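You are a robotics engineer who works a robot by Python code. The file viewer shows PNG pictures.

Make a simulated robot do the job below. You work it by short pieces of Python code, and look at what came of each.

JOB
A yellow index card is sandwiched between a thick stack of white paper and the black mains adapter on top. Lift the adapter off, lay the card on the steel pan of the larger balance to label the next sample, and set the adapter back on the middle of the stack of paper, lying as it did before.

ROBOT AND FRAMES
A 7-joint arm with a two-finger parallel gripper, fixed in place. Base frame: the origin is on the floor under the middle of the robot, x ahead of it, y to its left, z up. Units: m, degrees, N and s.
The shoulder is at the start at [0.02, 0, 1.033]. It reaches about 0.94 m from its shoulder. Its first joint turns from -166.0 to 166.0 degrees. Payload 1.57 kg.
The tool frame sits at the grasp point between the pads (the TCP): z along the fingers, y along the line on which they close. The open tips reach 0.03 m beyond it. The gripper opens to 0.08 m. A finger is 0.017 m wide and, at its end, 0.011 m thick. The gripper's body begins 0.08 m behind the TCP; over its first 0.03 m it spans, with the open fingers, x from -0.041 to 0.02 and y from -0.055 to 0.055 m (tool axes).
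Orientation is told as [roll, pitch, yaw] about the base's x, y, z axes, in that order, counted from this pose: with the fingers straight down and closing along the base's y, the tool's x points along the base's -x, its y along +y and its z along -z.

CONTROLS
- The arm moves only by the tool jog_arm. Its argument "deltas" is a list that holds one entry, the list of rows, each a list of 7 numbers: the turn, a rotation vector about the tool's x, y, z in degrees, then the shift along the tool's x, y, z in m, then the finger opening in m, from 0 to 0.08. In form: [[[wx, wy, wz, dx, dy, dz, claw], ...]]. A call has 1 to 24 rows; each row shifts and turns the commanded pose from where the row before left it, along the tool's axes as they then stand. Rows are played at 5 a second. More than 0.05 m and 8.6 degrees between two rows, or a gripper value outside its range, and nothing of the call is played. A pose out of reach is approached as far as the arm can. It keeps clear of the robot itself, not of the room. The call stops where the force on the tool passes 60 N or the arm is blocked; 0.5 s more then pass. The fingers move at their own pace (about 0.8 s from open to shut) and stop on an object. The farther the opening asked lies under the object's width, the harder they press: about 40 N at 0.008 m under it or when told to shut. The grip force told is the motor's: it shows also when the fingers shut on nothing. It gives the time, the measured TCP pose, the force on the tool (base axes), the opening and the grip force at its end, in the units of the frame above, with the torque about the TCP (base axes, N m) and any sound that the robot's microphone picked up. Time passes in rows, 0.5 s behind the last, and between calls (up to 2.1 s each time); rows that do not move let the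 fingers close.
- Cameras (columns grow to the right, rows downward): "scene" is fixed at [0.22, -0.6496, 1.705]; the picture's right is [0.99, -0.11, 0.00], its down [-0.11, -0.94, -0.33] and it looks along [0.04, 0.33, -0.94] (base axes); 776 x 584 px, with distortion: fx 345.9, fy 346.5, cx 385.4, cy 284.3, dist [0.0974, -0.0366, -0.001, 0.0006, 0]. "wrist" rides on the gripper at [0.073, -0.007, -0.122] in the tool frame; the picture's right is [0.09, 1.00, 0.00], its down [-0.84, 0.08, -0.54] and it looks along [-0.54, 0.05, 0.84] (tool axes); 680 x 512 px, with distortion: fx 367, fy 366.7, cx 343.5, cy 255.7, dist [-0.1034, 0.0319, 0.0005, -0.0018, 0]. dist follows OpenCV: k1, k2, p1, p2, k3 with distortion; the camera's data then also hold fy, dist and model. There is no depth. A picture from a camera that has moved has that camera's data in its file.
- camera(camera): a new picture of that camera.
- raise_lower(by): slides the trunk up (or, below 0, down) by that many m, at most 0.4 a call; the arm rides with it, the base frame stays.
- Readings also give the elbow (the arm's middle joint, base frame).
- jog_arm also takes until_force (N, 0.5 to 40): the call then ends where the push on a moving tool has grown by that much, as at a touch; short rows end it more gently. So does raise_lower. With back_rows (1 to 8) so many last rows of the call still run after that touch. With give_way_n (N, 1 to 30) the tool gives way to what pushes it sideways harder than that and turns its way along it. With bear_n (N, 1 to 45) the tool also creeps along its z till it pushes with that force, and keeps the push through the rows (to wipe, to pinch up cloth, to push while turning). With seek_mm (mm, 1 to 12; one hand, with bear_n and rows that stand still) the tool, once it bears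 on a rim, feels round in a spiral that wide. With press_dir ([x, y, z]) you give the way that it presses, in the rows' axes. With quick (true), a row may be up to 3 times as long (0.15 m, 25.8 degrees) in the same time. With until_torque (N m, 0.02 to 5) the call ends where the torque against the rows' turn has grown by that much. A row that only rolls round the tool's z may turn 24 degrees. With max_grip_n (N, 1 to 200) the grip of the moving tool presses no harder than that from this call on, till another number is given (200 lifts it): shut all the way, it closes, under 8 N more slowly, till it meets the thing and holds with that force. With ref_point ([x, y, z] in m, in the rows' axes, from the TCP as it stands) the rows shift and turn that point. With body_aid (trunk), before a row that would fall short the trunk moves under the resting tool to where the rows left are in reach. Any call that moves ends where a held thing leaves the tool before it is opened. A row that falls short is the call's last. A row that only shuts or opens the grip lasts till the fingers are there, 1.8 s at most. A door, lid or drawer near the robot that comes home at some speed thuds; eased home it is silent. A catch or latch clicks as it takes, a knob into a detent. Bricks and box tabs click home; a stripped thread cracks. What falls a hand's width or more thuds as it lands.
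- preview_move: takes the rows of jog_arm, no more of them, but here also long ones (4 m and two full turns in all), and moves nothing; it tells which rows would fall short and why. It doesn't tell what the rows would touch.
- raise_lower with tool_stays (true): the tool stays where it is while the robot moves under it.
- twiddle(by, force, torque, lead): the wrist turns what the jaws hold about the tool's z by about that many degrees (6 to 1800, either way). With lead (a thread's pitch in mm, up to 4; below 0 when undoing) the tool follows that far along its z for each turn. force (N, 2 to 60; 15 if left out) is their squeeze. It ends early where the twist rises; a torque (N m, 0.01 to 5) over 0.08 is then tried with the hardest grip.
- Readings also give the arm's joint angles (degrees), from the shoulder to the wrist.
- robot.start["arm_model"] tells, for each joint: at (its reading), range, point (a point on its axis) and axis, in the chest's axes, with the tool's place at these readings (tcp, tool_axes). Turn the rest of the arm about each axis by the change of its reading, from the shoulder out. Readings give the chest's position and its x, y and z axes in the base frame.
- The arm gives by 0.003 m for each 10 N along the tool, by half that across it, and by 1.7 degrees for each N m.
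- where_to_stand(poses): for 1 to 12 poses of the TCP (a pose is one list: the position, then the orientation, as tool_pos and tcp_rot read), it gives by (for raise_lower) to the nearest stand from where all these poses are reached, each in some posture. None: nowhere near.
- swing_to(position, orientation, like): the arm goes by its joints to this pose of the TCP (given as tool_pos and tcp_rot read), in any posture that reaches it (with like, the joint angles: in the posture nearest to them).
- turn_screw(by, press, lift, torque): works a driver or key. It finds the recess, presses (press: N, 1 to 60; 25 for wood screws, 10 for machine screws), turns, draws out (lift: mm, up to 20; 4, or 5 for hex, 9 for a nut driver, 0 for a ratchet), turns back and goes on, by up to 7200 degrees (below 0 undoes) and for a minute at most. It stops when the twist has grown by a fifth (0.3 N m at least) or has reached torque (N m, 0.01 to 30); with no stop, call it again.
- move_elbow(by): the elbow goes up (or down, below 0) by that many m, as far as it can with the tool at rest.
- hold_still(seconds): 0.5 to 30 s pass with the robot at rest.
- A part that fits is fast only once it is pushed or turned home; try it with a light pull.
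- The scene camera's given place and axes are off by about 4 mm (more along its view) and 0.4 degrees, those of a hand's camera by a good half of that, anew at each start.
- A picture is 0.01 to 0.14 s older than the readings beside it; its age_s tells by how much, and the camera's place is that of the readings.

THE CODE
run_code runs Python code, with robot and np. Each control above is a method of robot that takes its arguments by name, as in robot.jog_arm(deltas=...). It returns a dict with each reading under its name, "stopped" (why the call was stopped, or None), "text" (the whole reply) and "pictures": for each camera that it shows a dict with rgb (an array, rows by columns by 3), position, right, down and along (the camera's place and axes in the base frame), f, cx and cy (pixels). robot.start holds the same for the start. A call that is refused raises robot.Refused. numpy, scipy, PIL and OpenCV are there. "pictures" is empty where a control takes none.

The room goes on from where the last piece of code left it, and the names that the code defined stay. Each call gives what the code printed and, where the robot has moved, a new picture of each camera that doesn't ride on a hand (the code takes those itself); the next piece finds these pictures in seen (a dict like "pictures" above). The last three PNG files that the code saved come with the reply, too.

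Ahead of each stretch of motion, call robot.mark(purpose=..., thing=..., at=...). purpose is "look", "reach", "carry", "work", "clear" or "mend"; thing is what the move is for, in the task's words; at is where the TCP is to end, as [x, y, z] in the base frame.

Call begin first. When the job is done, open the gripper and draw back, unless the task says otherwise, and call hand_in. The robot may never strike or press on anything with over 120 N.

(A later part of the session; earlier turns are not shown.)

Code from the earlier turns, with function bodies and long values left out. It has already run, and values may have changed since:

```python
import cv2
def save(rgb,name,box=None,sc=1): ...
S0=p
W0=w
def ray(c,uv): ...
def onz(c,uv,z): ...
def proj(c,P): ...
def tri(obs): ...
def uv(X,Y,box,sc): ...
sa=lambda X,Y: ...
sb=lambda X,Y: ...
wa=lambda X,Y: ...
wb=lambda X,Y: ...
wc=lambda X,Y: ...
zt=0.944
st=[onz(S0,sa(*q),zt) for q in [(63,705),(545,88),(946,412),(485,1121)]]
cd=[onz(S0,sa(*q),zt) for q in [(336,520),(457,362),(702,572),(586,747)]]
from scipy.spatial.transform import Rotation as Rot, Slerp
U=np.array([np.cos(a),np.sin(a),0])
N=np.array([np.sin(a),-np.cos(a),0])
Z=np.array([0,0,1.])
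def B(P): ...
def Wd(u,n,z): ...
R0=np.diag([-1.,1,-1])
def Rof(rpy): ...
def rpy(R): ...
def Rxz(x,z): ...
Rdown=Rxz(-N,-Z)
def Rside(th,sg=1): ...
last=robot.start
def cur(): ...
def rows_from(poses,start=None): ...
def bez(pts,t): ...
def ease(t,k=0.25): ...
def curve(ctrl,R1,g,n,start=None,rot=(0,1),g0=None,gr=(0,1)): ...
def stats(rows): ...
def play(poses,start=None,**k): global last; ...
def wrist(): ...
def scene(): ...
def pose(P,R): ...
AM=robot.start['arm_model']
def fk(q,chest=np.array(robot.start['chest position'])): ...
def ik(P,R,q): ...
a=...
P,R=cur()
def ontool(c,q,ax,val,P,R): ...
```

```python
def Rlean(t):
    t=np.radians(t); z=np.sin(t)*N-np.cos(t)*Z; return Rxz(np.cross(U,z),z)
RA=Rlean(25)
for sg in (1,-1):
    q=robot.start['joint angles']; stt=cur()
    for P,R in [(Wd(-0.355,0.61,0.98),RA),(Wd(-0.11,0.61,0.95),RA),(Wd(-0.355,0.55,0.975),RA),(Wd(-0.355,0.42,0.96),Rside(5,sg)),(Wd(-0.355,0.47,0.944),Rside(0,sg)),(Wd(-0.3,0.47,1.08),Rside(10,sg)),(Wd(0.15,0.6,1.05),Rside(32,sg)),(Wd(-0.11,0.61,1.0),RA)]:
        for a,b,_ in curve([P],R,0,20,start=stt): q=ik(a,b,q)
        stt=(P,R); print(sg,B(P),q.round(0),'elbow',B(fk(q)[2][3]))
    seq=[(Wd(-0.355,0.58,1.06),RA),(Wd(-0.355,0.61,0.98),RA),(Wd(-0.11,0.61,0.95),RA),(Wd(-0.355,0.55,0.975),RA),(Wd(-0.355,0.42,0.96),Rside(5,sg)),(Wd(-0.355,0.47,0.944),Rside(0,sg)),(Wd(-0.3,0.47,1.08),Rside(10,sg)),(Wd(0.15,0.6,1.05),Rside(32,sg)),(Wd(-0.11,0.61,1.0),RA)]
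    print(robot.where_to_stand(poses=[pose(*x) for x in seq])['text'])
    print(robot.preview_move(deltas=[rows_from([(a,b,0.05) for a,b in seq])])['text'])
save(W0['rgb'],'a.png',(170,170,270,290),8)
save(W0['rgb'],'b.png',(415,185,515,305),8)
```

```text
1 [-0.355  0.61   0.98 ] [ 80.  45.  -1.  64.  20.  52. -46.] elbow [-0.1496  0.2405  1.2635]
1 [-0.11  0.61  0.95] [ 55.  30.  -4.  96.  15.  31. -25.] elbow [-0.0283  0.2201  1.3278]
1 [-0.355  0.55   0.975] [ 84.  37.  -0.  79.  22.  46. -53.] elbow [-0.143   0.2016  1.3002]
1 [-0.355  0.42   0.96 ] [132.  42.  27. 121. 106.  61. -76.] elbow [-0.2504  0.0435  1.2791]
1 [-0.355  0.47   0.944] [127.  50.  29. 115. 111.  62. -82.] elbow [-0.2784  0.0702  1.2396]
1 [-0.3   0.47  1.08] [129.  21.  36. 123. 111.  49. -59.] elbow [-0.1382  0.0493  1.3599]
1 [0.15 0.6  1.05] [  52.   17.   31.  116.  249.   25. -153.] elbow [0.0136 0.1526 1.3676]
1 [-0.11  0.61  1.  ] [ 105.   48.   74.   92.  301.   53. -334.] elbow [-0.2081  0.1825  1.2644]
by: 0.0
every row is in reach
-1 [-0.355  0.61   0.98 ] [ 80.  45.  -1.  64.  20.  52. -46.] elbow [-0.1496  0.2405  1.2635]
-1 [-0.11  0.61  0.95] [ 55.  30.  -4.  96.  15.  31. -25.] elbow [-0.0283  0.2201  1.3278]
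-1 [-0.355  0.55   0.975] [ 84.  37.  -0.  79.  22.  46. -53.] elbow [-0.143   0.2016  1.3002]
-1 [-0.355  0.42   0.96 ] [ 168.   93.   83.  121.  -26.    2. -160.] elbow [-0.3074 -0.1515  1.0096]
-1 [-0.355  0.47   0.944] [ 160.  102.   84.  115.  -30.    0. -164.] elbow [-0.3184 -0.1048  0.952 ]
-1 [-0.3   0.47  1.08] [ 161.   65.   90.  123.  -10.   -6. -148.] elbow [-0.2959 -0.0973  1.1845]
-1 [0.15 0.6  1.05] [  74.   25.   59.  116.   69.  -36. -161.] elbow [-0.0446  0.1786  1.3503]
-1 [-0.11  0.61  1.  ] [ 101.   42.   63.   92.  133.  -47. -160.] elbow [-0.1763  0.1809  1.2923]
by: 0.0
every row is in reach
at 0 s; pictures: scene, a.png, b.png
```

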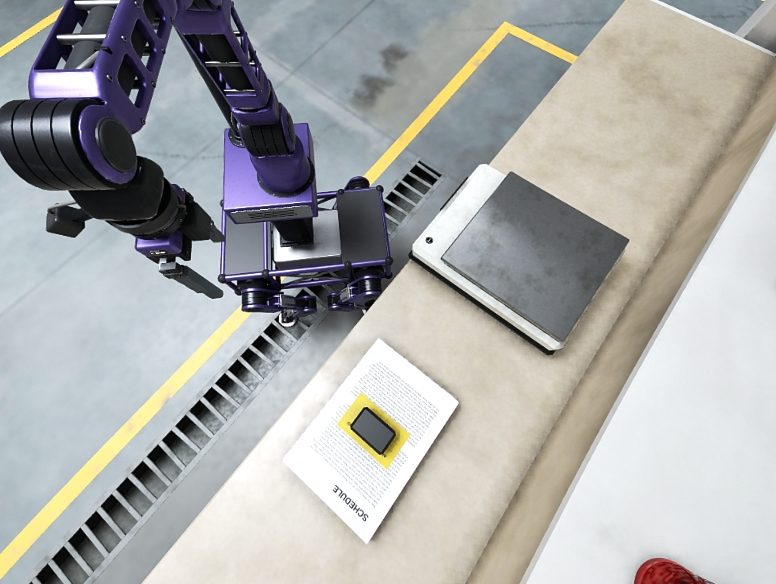

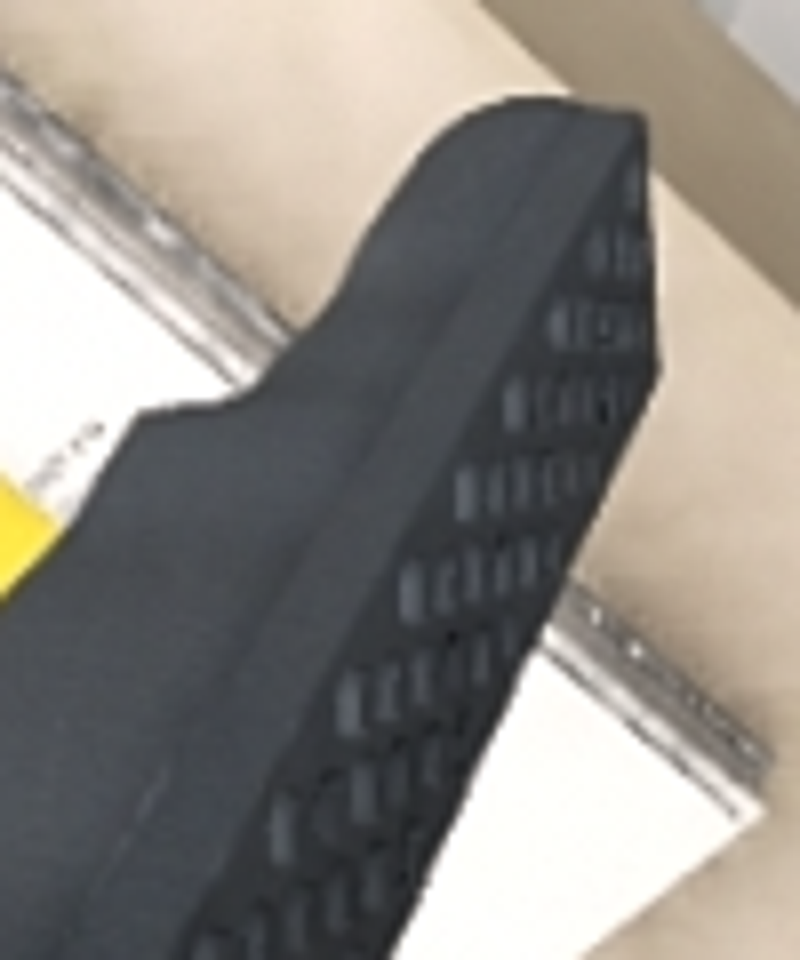

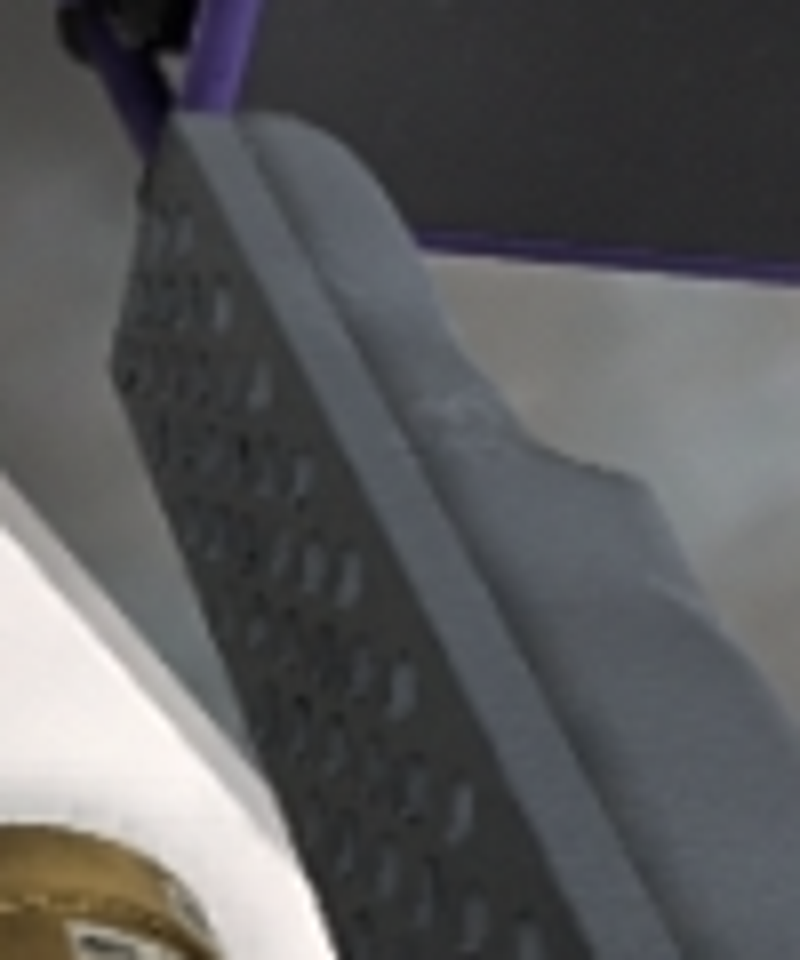

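```python
P,R=cur()
tips_uv=[uv(643,115,(170,170),8),uv(660,372,(170,170),8),uv(172,113,(415,185),8),uv(110,365,(415,185),8)]
for q in tips_uv: print(ontool(W0,q,2,0.03,P,R))
for q in [(643,115),(560,97),(500,100),(430,145),(340,290),(245,398),(137,412),(70,525),(0,600)]: print('L',ontool(W0,uv(*q,(170,170),8),0,0.0093,P,R))
for q in [(172,113),(290,115),(370,170),(450,330),(530,440),(645,482),(700,590),(800,735)]: print('R',ontool(W0,uv(*q,(415,185),8),0,0.0093,P,R))
# grasp: tip centre 9 mm over the card, pad patch on the adapter's middle
tipG=Wd(-0.354,0.622,0.953); PG=tipG-0.03*RA[:,2]
Ppre=PG-0.065*RA[:,2]
print(B(PG),B(Ppre))
robot.mark(purpose='reach',thing='black mains adapter',at=list(map(float,PG)))
play(curve([Ppre-0.09*RA[:,2],Ppre],RA,0.08,13))
W1=wrist(); save(W1['rgb'],'a.png',None,2)
```

```text
[ 0.0092 -0.0438  0.03  ]
[-0.0067 -0.0434  0.03  ]
[0.0095 0.0398 0.03  ]
[-0.0069  0.0397  0.03  ]
L [ 0.0093 -0.0437  0.0297]
L [ 0.0093 -0.0487  0.0314]
L [ 0.0093 -0.0518  0.0304]
L [ 0.0093 -0.0538  0.0235]
L [ 0.0093 -0.0531  0.0055]
L [ 0.0093 -0.054  -0.006 ]
L [ 0.0093 -0.0582 -0.008 ]
L [ 0.0093 -0.0574 -0.018 ]
L [ 0.0093 -0.0579 -0.0241]
R [0.0093 0.04   0.0305]
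R [0.0093 0.0473 0.0318]
R [0.0093 0.0501 0.025 ]
R [0.0093 0.0489 0.006 ]
R [ 0.0093  0.0496 -0.0048]
R [ 0.0093  0.0542 -0.0079]
R [ 0.0093  0.0534 -0.0172]
R [ 0.0093  0.0536 -0.0279]
[-0.354   0.6093  0.9802] [-0.354   0.5819  1.0391]
rows 13 max turn 5.23 max step 0.0498
t: 3.1
tool_pos: [0.1648, -0.6611, 1.0393]
tcp_rot: [0.1, -25.1, -44.8]
ft_force: [-0.1, 1.1, 0.0]
moment: [-0.02, -0.03, -0.04]
width: 0.08
grasp_force: 0.0
joint angles: [81.0, 38.1, -3.0, 66.2, 20.5, 57.2, -46.7]
elbow: [0.0601, -0.2469, 1.2937]
joints allow a turn about the tool's z of: [230.0, -160.0]
trunk travel left (down, up): [-0.048, 0.067]
chest position: [-0.0006, -0.0002, 1.0334]
chest axes: [[1.0, 0.0, 0.0], [0.0, 1.0, 0.0], [0.0, 0.0, 1.0]]
stopped None bench frame [-0.354   0.5822  1.0393]
at 3 s; pictures: scene, a.png
```

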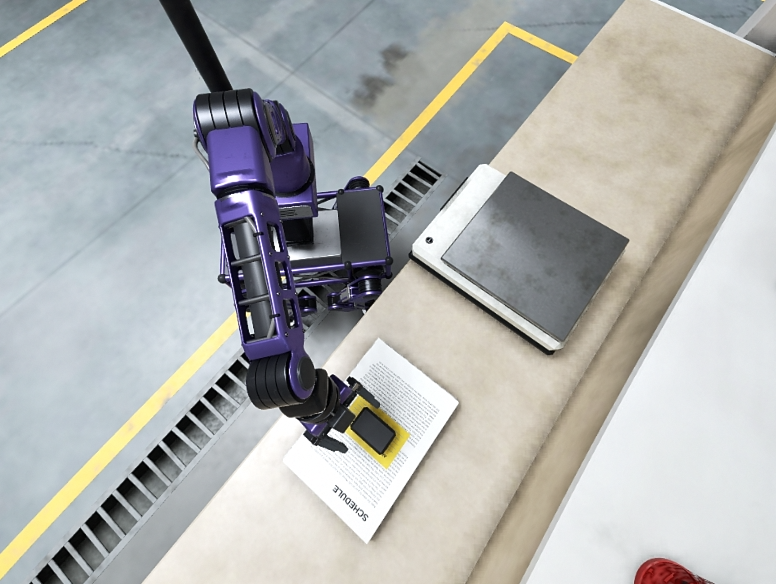

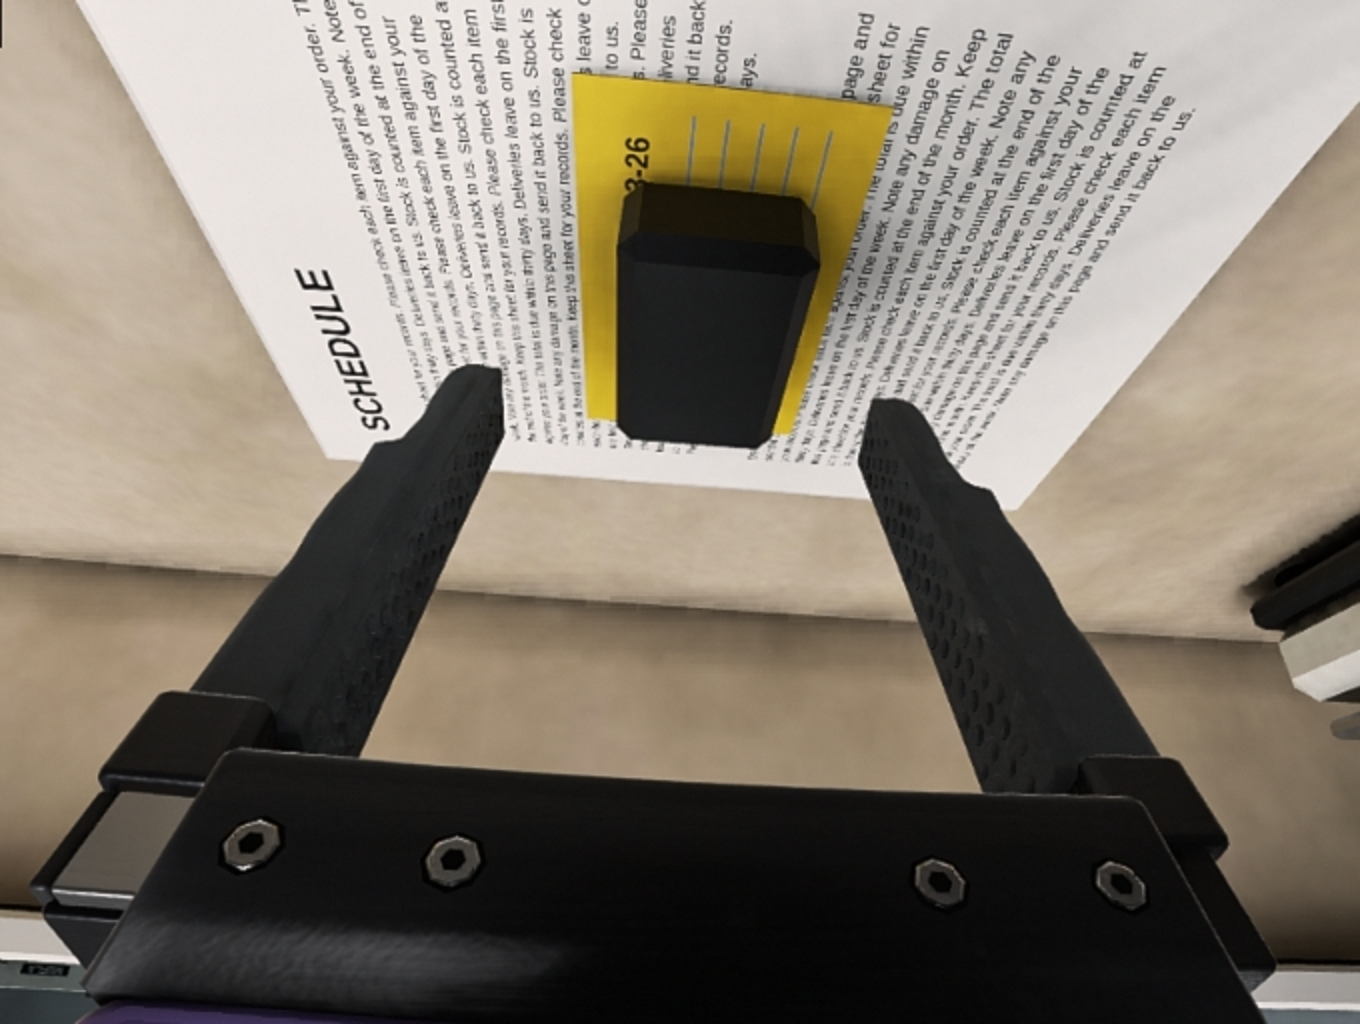

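```python
w2=lambda X,Y:uv(X,Y,(0,0),2)
def fix(c,R):
    c=dict(c); c['position']=np.array(c['position'])+R@np.array([-0.0013,0.002,0]); return c
W1f=fix(W1,cur()[1]); W0f=fix(W0,Rof(robot.start['tcp_rot']))
cuv=[w2(573,71),w2(893,106),w2(791,436),w2(588,418)]
suv=[sa(*q) for q in [(336,520),(457,362),(702,572),(586,747)]]
for a_,b_ in zip(cuv,suv):
    P,e=tri([(W1f,a_),(S0,b_)]); print(B(P),e)
for z in (0.940,0.943,0.946):
    c=np.array([B(onz(W1f,q,z)) for q in cuv]); print(z,c[:,:2].round(4).tolist(),[round(np.linalg.norm(c[i]-c[i-1]),4) for i in range(4)],B(onz(W1f,w2(328,458),z)),B(onz(W1f,w2(1016,511),z)))
for q,s_ in zip([(637,257),(799,273),(757,447),(631,438)],[(412,536),(481,447),(618,571),(552,660)]):
    P,e=tri([(W1f,w2(*q)),(S0,sa(*s_))]); print('ad',B(P),e,B(onz(W1f,w2(*q),0.973)))
for q in [(643,183),(803,198)]: print('foot',B(onz(W1f,w2(*q),0.949)))
save(W1['rgb'],'a.png',(270,20,470,240),5)
```

```text
[-0.3896  0.5556  0.9428] [0.003, 0.003]
[-0.3133  0.5544  0.9481] [0.0035, 0.0035]
[-0.313   0.6816  0.9482] [0.0037, 0.0037]
[-0.3893  0.6836  0.9454] [0.0033, 0.0033]
0.94 [[-0.3869, 0.557], [-0.3079, 0.5569], [-0.3071, 0.6907], [-0.3868, 0.69]] [np.float64(0.1331), np.float64(0.079), np.float64(0.1338), np.float64(0.0797)] [-0.5017  0.7311  0.94  ] [-0.1945  0.73    0.94  ]
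0.943 [[-0.3865, 0.5555], [-0.3088, 0.5554], [-0.308, 0.687], [-0.3863, 0.6863]] [np.float64(0.1309), np.float64(0.0777), np.float64(0.1316), np.float64(0.0784)] [-0.4994  0.7267  0.943 ] [-0.1972  0.7256  0.943 ]
0.946 [[-0.386, 0.554], [-0.3096, 0.5539], [-0.3089, 0.6833], [-0.3859, 0.6826]] [np.float64(0.1287), np.float64(0.0764), np.float64(0.1294), np.float64(0.077)] [-0.497   0.7223  0.946 ] [-0.2     0.7212  0.946 ]
ad [-0.3716  0.5844  0.9742] [0.0037, 0.0037] [-0.368  0.585  0.973]
ad [-0.3313  0.5846  0.9749] [0.0033, 0.0033] [-0.3277  0.5851  0.973 ]
ad [-0.3316  0.6536  0.9765] [0.0043, 0.0043] [-0.3266  0.657   0.973 ]
ad [-0.3713  0.6532  0.9769] [0.0035, 0.0035] [-0.3681  0.6577  0.973 ]
foot [-0.3685  0.5802  0.949 ]
foot [-0.3264  0.5798  0.949 ]
at 3 s; pictures: a.png
```

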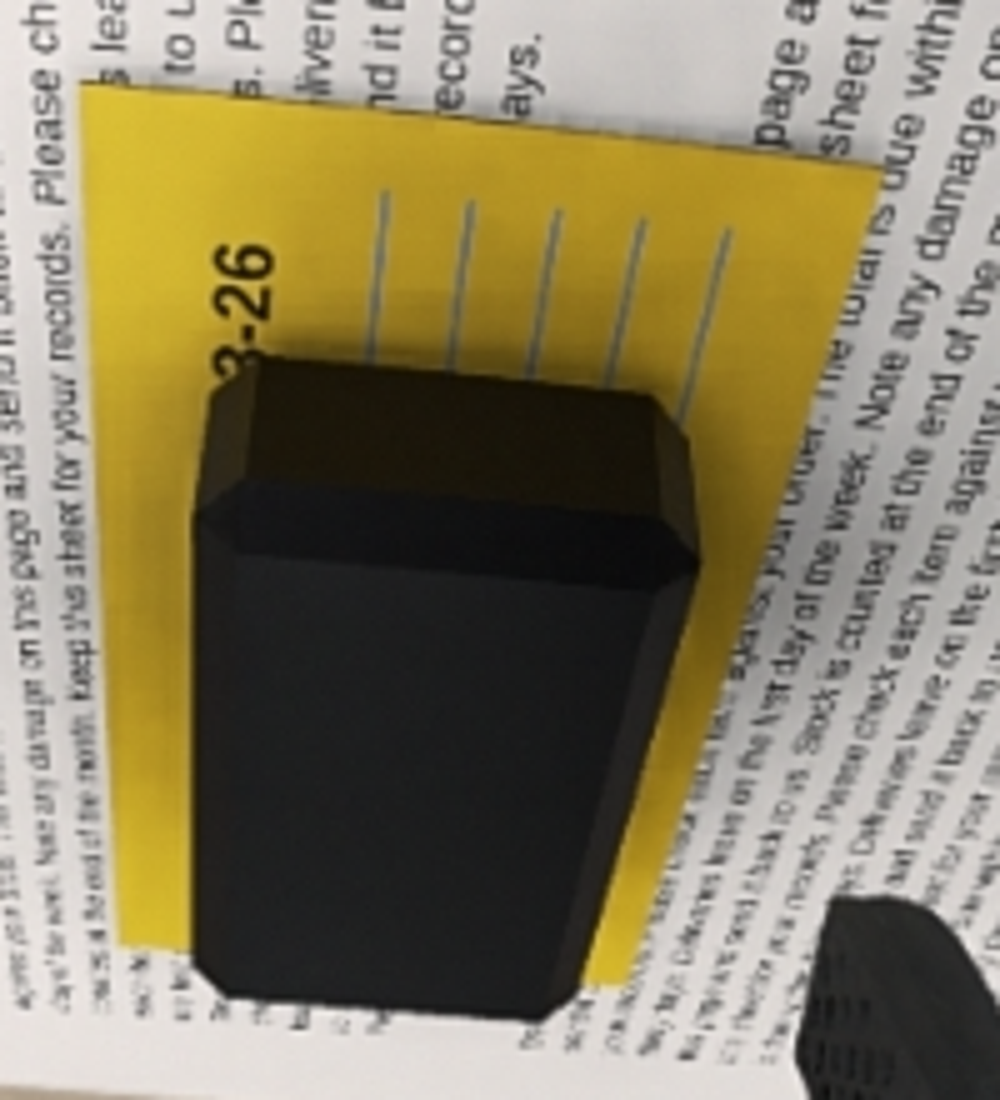

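```python
tipG=Wd(-0.349,0.623,0.955); PG=tipG-0.03*RA[:,2]
robot.mark(purpose='reach',thing='black mains adapter',at=list(map(float,PG)))
ps=curve([PG-0.03*RA[:,2],PG],RA,0.07,5,g0=0.08)
play(ps+[(PG,RA,0.0)],max_grip_n=25)
W2=wrist(); save(W2['rgb'],'a.png',None,1.5)
```

```text
rows 6 max turn 0.04 max step 0.0172
t: 5.6
tool_pos: [0.1863, -0.6758, 0.9835]
tcp_rot: [-0.1, -24.7, -44.6]
ft_force: [-0.3, 0.0, -0.2]
moment: [-0.02, 0.03, 0.03]
width: 0.0495
grasp_force: 23.3
joint angles: [79.2, 43.9, -2.8, 65.4, 20.6, 52.0, -46.3]
elbow: [0.068, -0.2692, 1.269]
joints allow a turn about the tool's z of: [230.0, -160.0]
trunk travel left (down, up): [-0.048, 0.067]
chest position: [-0.0006, -0.0002, 1.0334]
chest axes: [[1.0, 0.0, 0.0], [0.0, 1.0, 0.0], [0.0, 0.0, 1.0]]
stopped None bench frame [-0.3493  0.6078  0.9835]
at 6 s; pictures: scene, a.png
```

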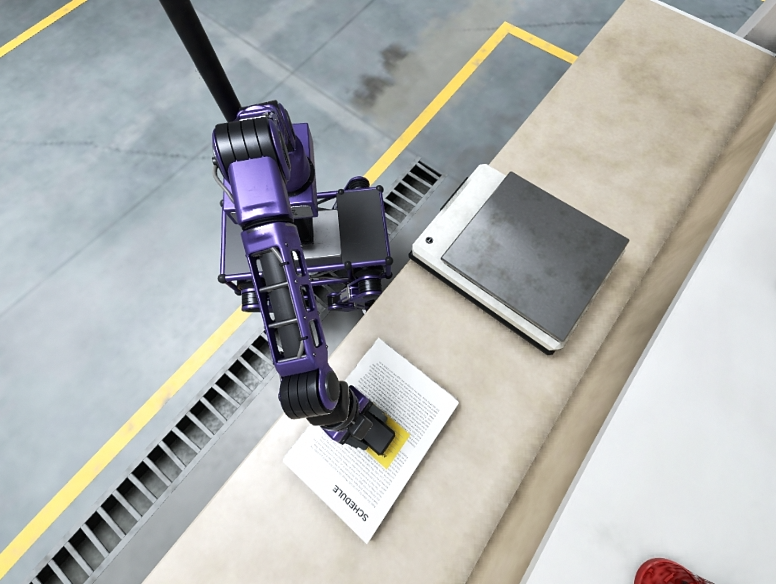

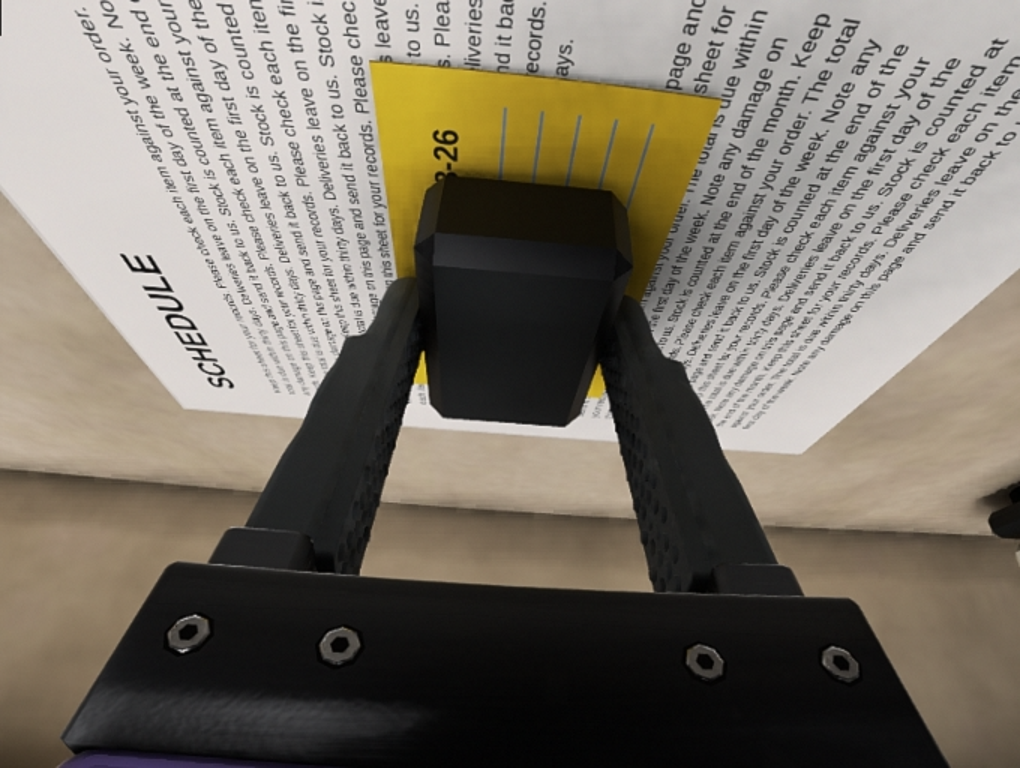

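```python
PG1,RG1=cur()
Ppark=Wd(-0.12,0.608,0.953)
robot.mark(purpose='carry',thing='black mains adapter',at=list(map(float,Ppark)))
play(curve([PG1+0.065*Z,Ppark+0.11*Z,Ppark+0.009*Z],RG1,0.0,13))
W3=wrist(); P3,R3=cur(); save(W3['rgb'],'a.png',None,1.5)
P,R=cur()
play([(P-0.003*i*Z,R,0.0) for i in range(1,7)],until_force=3)
```

```text
rows 13 max turn 0.0 max step 0.0352
t: 8.7
tool_pos: [0.3485, -0.5145, 0.9583]
tcp_rot: [-0.1, -24.9, -44.6]
ft_force: [-0.6, -0.3, -0.7]
moment: [0.02, 0.02, 0.02]
width: 0.0494
grasp_force: 22.9
joint angles: [56.6, 29.6, -4.1, 94.6, 15.2, 32.7, -26.2]
elbow: [0.1314, -0.1746, 1.3297]
joints allow a turn about the tool's z of: [230.0, -200.0]
trunk travel left (down, up): [-0.048, 0.067]
chest position: [-0.0006, -0.0002, 1.0334]
chest axes: [[1.0, 0.0, 0.0], [0.0, 1.0, 0.0], [0.0, 0.0, 1.0]]
stopped None bench frame [-0.1206  0.6096  0.9583]
rows 6 max turn 0.0 max step 0.003
t: 9.8
tool_pos: [0.3498, -0.5154, 0.9569]
tcp_rot: [-0.2, -24.9, -44.6]
ft_force: [0.2, 0.4, -0.2]
moment: [0.02, 0.08, 0.02]
width: 0.0494
grasp_force: 22.9
joint angles: [56.5, 29.8, -4.1, 94.6, 15.1, 32.5, -26.1]
elbow: [0.1318, -0.1777, 1.3288]
joints allow a turn about the tool's z of: [230.0, -200.0]
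trunk travel left (down, up): [-0.048, 0.067]
chest position: [-0.0006, -0.0002, 1.0334]
chest axes: [[1.0, 0.0, 0.0], [0.0, 1.0, 0.0], [0.0, 0.0, 1.0]]
stopped in row 3: the force on the tool changed by as much as was asked; the commanded pose now lies on the row's line, as far along as the tool got
stopped stopped in row 3: the force on the tool changed by as much as was asked; the commanded pose now lies on the row's line, as far along as the tool got bench frame [-0.1203  0.6112  0.9569]
at 10 s; pictures: scene, a.png
```

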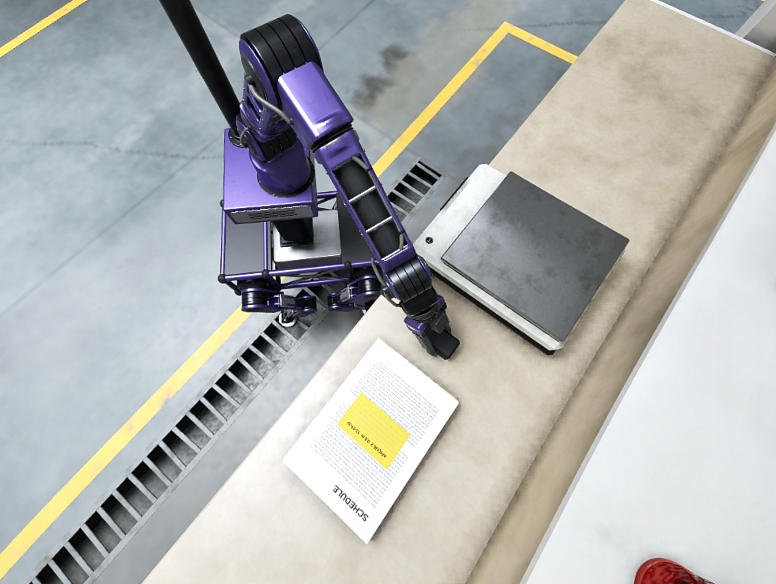

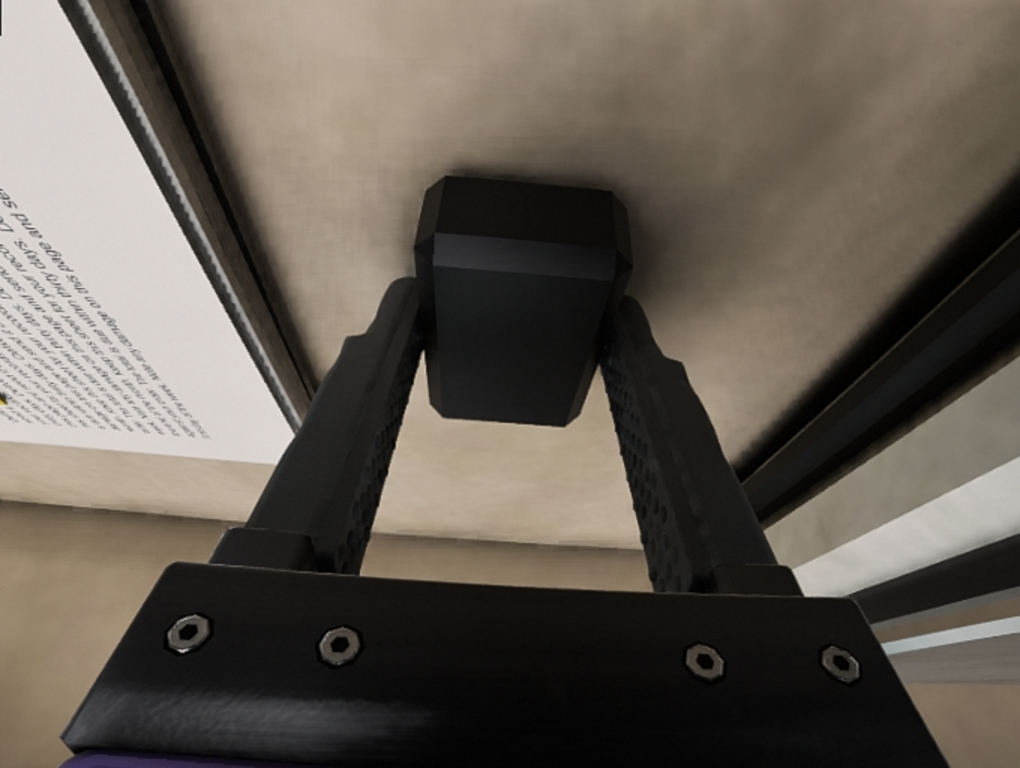

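```python
r=robot.camera(camera='wrist'); print(r['text']); W4=r['pictures']['wrist']
Ppk,Rpk=cur()
corner=np.array([0.0085,0,0.03])
Ptouch=Wd(-0.348,0.622,0.946)-RA@corner
robot.mark(purpose='clear',thing='black mains adapter',at=list(map(float,Ppk+0.05*Z)))
play([(Ppk,Rpk,0.068)])
robot.mark(purpose='reach',thing='yellow index card',at=list(map(float,Ptouch)))
play(curve([Ppk+0.10*Z,Ptouch+0.075*Z+0.1*U,Ptouch+0.05*Z,Ptouch+0.010*Z],RA,0.03,12,start=(Ppk,Rpk),g0=0.068,gr=(0.35,0.8)),start=(Ppk,Rpk))
W5=wrist(); P5,R5=cur(); save(W5['rgb'],'a.png',None,1.5)
```

```text
taken
rows 1 max turn 0.0 max step 0.0
t: 10.3
tool_pos: [0.3498, -0.5154, 0.9569]
tcp_rot: [-0.2, -24.8, -44.6]
ft_force: [0.0, -0.2, -0.4]
mean force: [0.19, 0.0, -0.11]
moment: [-0.03, 0.0, 0.01]
width: 0.0683
grasp_force: 0.1
joint angles: [56.5, 29.8, -4.1, 94.6, 15.1, 32.5, -26.1]
elbow: [0.1318, -0.1777, 1.3288]
joints allow a turn about the tool's z of: [230.0, -200.0]
trunk travel left (down, up): [-0.048, 0.067]
chest position: [-0.0006, -0.0002, 1.0334]
chest axes: [[1.0, 0.0, 0.0], [0.0, 1.0, 0.0], [0.0, 0.0, 1.0]]
stopped None bench frame [-0.1203  0.6112  0.9569]
rows 12 max turn 0.02 max step 0.0379
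t: 13.1
tool_pos: [0.192, -0.6805, 0.9845]
tcp_rot: [0.2, -24.8, -45.1]
ft_force: [-0.3, -0.7, 0.1]
moment: [0.02, 0.01, -0.01]
width: 0.0302
grasp_force: 0.0
joint angles: [78.4, 44.7, -3.6, 63.4, 21.1, 53.2, -45.4]
elbow: [0.0715, -0.2743, 1.2665]
joints allow a turn about the tool's z of: [230.0, -160.0]
trunk travel left (down, up): [-0.048, 0.067]
chest position: [-0.0006, -0.0003, 1.0334]
chest axes: [[1.0, 0.0, 0.0], [0.0, 1.0, 0.0001], [0.0, -0.0001, 1.0]]
stopped None bench frame [-0.3486  0.6151  0.9845]
at 13 s; pictures: scene, a.png
```

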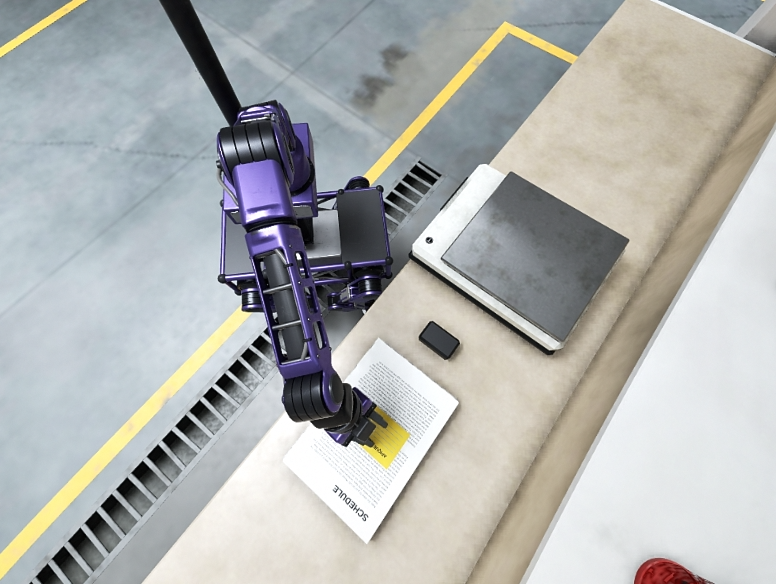

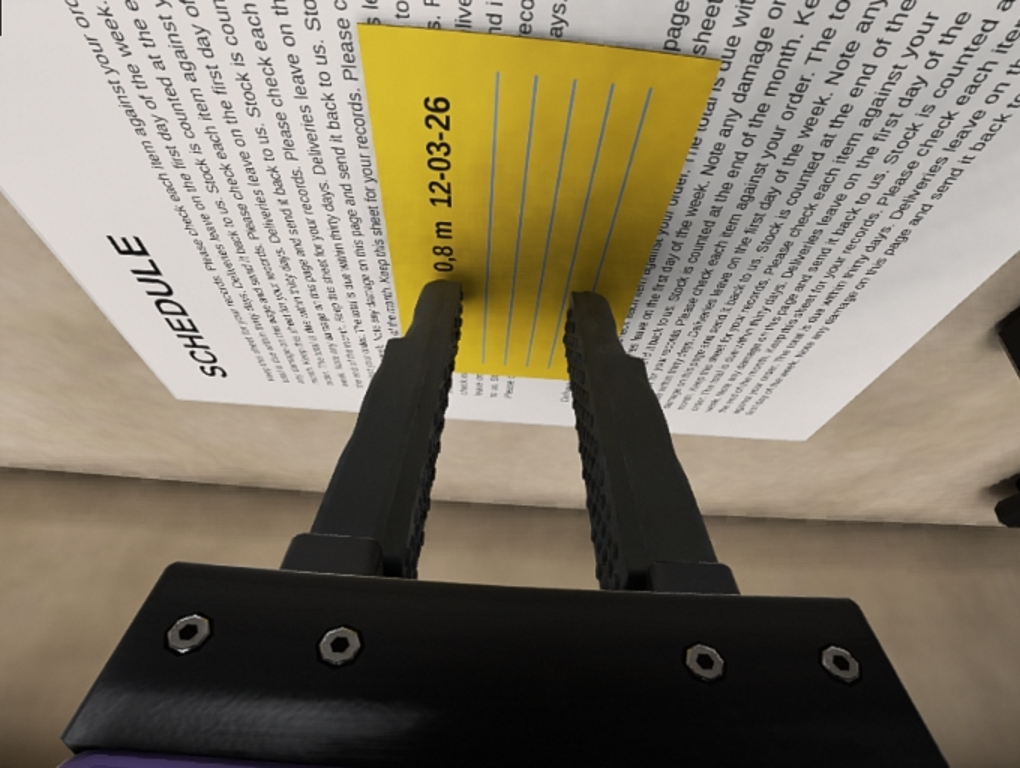

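```python
P,R=cur()
play([(P-0.0025*i*Z,R,0.03) for i in range(1,8)],until_force=2.5)
Pt,Rt=cur(); print('corner',B(Pt+Rt@corner))
if last['stopped']:
    Pe=Pt-0.086*N
    robot.mark(purpose='work',thing='yellow index card',at=list(map(float,Pe)))
    play([(Pt,Rt,0.03)]+curve([Pe],Rt,0.03,13),bear_n=4,press_dir=list(map(float,Rt.T@(-Z))))
W6=wrist(); P6,R6=cur(); save(W6['rgb'],'a.png',None,1.5); print('corner',B(P6+R6@corner))
```

```text
rows 7 max turn 0.0 max step 0.0025
t: 14.8
tool_pos: [0.1932, -0.6815, 0.9773]
tcp_rot: [0.1, -24.8, -45.1]
ft_force: [-0.5, -1.2, 1.3]
moment: [0.0, 0.02, -0.04]
width: 0.0302
grasp_force: 0.0
joint angles: [78.3, 45.3, -3.5, 63.6, 21.1, 52.3, -45.5]
elbow: [0.0755, -0.2788, 1.2614]
joints allow a turn about the tool's z of: [230.0, -160.0]
trunk travel left (down, up): [-0.048, 0.067]
chest position: [-0.0006, -0.0002, 1.0334]
chest axes: [[1.0, 0.0, 0.0], [0.0, 1.0, 0.0], [0.0, 0.0, 1.0]]
stopped in row 6: the force on the tool changed by as much as was asked; the commanded pose now lies on the row's line, as far along as the tool got
stopped stopped in row 6: the force on the tool changed by as much as was asked; the commanded pose now lies on the row's line, as far along as the tool got bench frame [-0.3485  0.6167  0.9773]
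corner [-0.3485  0.6216  0.9465]
rows 14 max turn 0.0 max step 0.0088
t: 18.0
tool_pos: [0.1324, -0.6201, 0.9763]
tcp_rot: [0.2, -24.9, -45.1]
ft_force: [0.5, -1.2, 3.9]
moment: [-0.08, -0.03, 0.02]
width: 0.0302
grasp_force: 0.0
joint angles: [84.4, 33.7, -1.5, 84.2, 24.0, 45.3, -54.9]
elbow: [0.0396, -0.2277, 1.3143]
joints allow a turn about the tool's z of: [250.0, -170.0]
trunk travel left (down, up): [-0.048, 0.067]
chest position: [-0.0006, 0.0, 1.0334]
chest axes: [[1.0, 0.0, 0.0], [0.0, 1.0, -0.0002], [0.0, 0.0002, 1.0]]
stopped None bench frame [-0.3476  0.5303  0.9763]
corner [-0.3476  0.5352  0.9455]
at 18 s; pictures: scene, a.png
```

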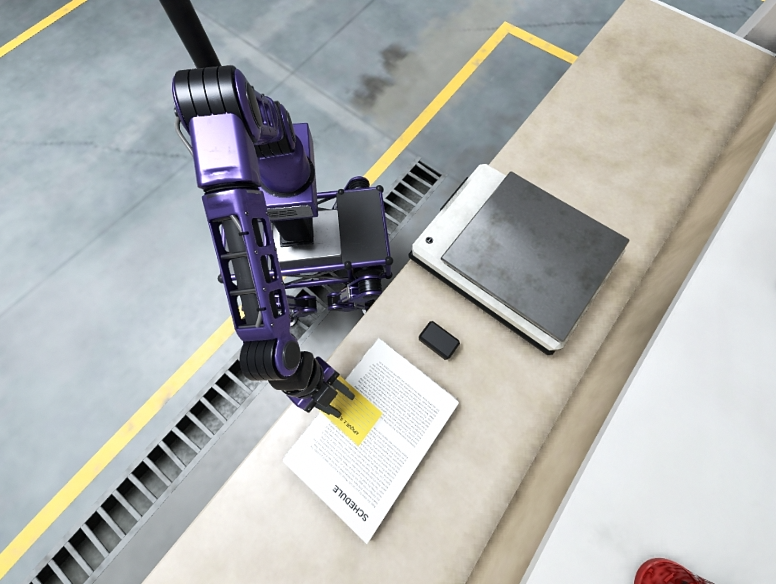

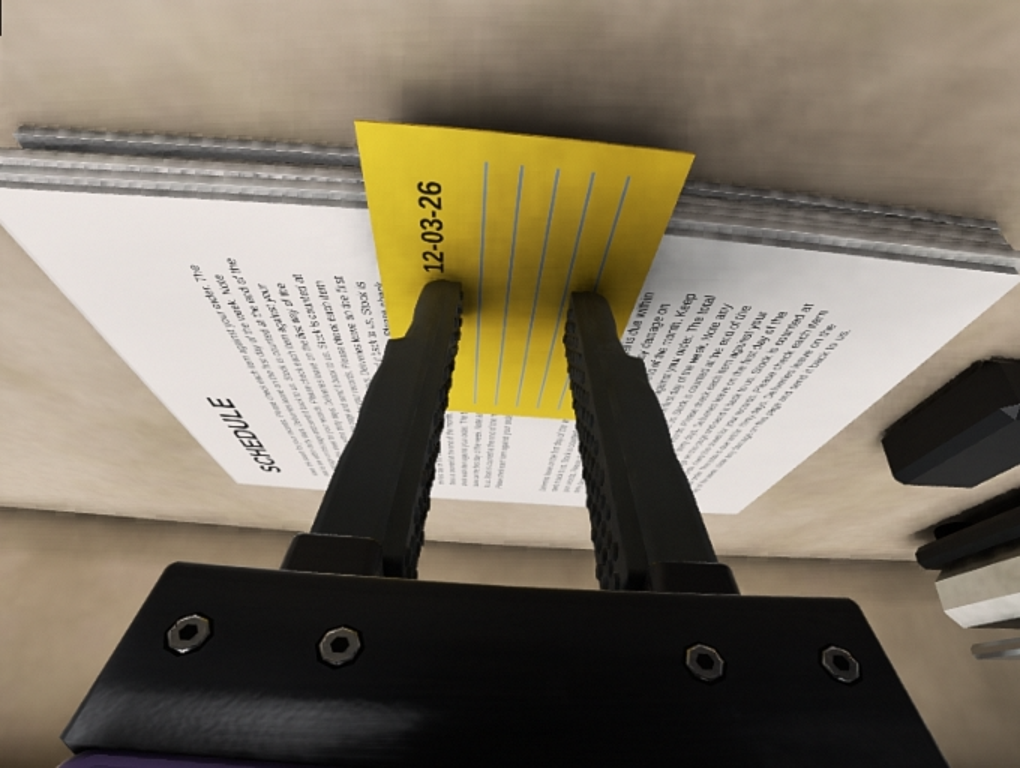

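```python
w15=lambda X,Y:uv(X,Y,(0,0),1.5)
W6f=fix(W6,R6); W5f=fix(W5,R5)
for n,q in [('card',(354,121)),('card',(695,154)),('far',(510,414)),('edge',(0,187)),('edge',(365,209)),('edge',(665,232)),('edge',(1015,273)),('farL',(238,483)),('farR',(741,514))]: print(n,B(onz(W6f,w15(*q),0.9465)))
for q in [(20,126),(358,150),(690,180),(995,222)]: print('foot',B(onz(W6f,w15(*q),0.92)))
for q in [(356,23),(722,60),(510,376)]: print('before',B(onz(W5f,w15(*q),0.9465)))
save(seen['scene']['rgb'],'a.png',(270,320,480,560),5)
```

```text
card [-0.3876  0.4872  0.9465]
card [-0.3102  0.4873  0.9465]
far [-0.3438  0.6145  0.9465]
edge [-0.4866  0.5125  0.9465]
edge [-0.3886  0.5123  0.9465]
edge [-0.3101  0.5112  0.9465]
edge [-0.2039  0.5111  0.9465]
farL [-0.4937  0.7191  0.9465]
farR [-0.1978  0.7171  0.9465]
foot [-0.4956  0.5122  0.92  ]
foot [-0.396   0.5135  0.92  ]
foot [-0.2985  0.5132  0.92  ]
foot [-0.1946  0.5139  0.92  ]
before [-0.3854  0.5566  0.9465]
before [-0.3083  0.5566  0.9465]
before [-0.3449  0.6851  0.9465]
at 18 s; pictures: a.png
```

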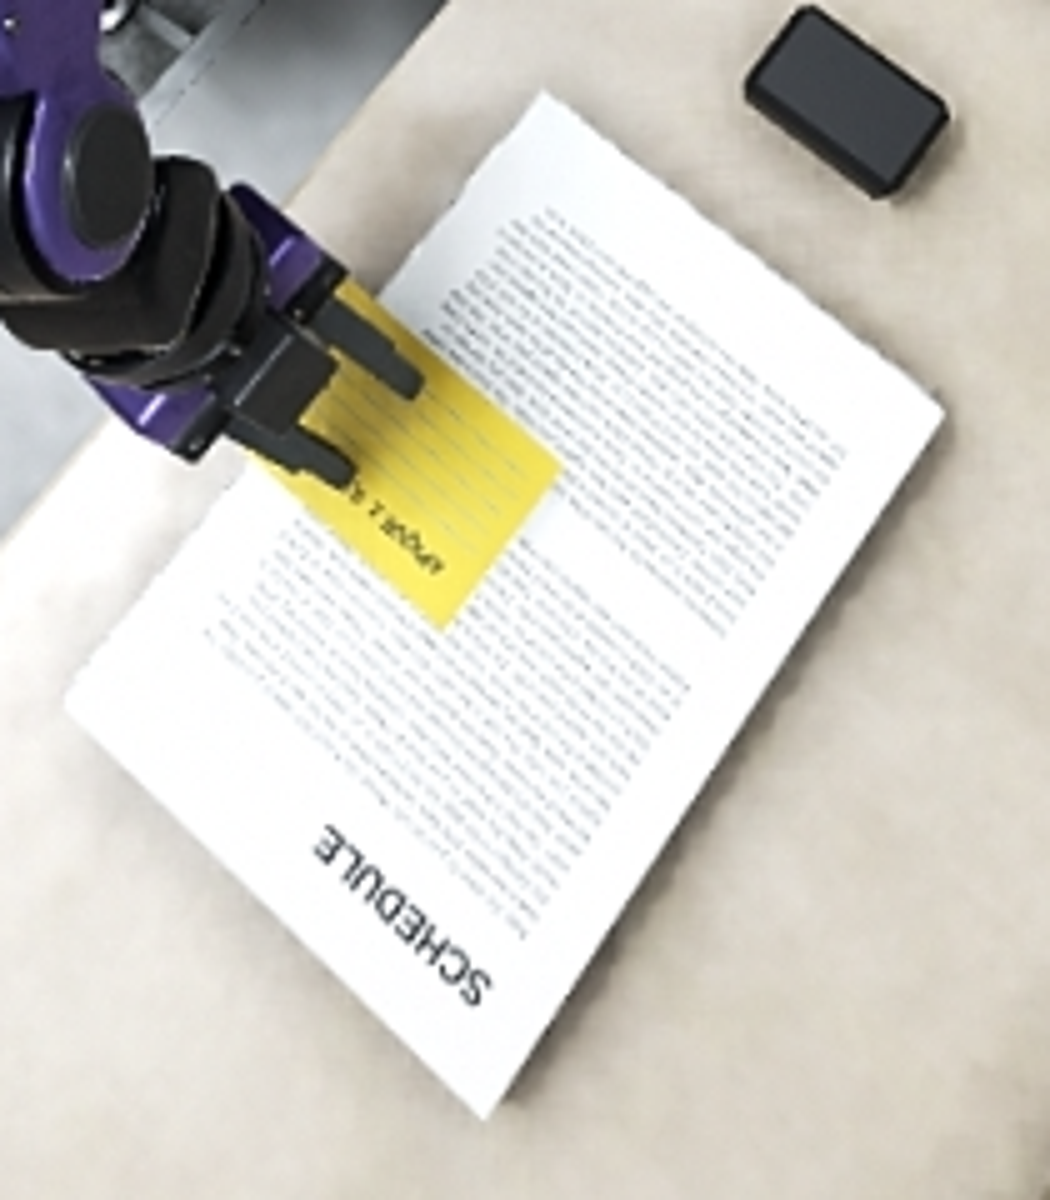

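```python
P,R=cur(); Pe=P-0.014*N
robot.mark(purpose='work',thing='yellow index card',at=list(map(float,Pe)))
play(curve([Pe],R,0.03,4),bear_n=4,press_dir=list(map(float,R.T@(-Z))))
W7=wrist(); P7,R7=cur(); save(W7['rgb'],'a.png',None,1.5); print('corner',B(P7+R7@corner))
def ymask(c):
    h=cv2.cvtColor(np.asarray(c['rgb']).astype(np.uint8),cv2.COLOR_RGB2HSV)
    return ((h[...,0]>20)&(h[...,0]<35)&(h[...,1]>130)&(h[...,2]>70)).astype(np.uint8)
def cardext(c,z,box=None):
    m=ymask(c); ys,xs=np.nonzero(m-cv2.erode(m,np.ones((3,3))))
    if box: k=(xs>box[0])&(xs<box[2])&(ys>box[1])&(ys<box[3]); xs,ys=xs[k],ys[k]
    q=np.array([B(onz(c,(x,y),z)) for x,y in zip(xs,ys)]); return q.min(0),q.max(0)
print(cardext(fix(W7,R7),0.9465))
```

```text
rows 4 max turn 0.0 max step 0.0047
t: 19.1
tool_pos: [0.1216, -0.6104, 0.9767]
tcp_rot: [0.2, -24.9, -44.9]
ft_force: [1.9, -1.7, 3.7]
moment: [-0.05, -0.03, -0.02]
width: 0.0301
grasp_force: 0.2
joint angles: [85.5, 32.1, -1.2, 86.8, 24.5, 44.6, -56.5]
elbow: [0.0355, -0.217, 1.3185]
joints allow a turn about the tool's z of: [250.0, -170.0]
trunk travel left (down, up): [-0.048, 0.067]
chest position: [-0.0006, -0.0001, 1.0334]
chest axes: [[1.0, 0.0, 0.0], [0.0, 1.0, -0.0002], [0.0, 0.0002, 1.0]]
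stopped None bench frame [-0.3483  0.5158  0.9767]
corner [-0.3483  0.5207  0.9459]
(array([-0.3875,  0.4753,  0.9465]), array([-0.3096,  0.6039,  0.9465]))
at 19 s; pictures: scene, a.png
```

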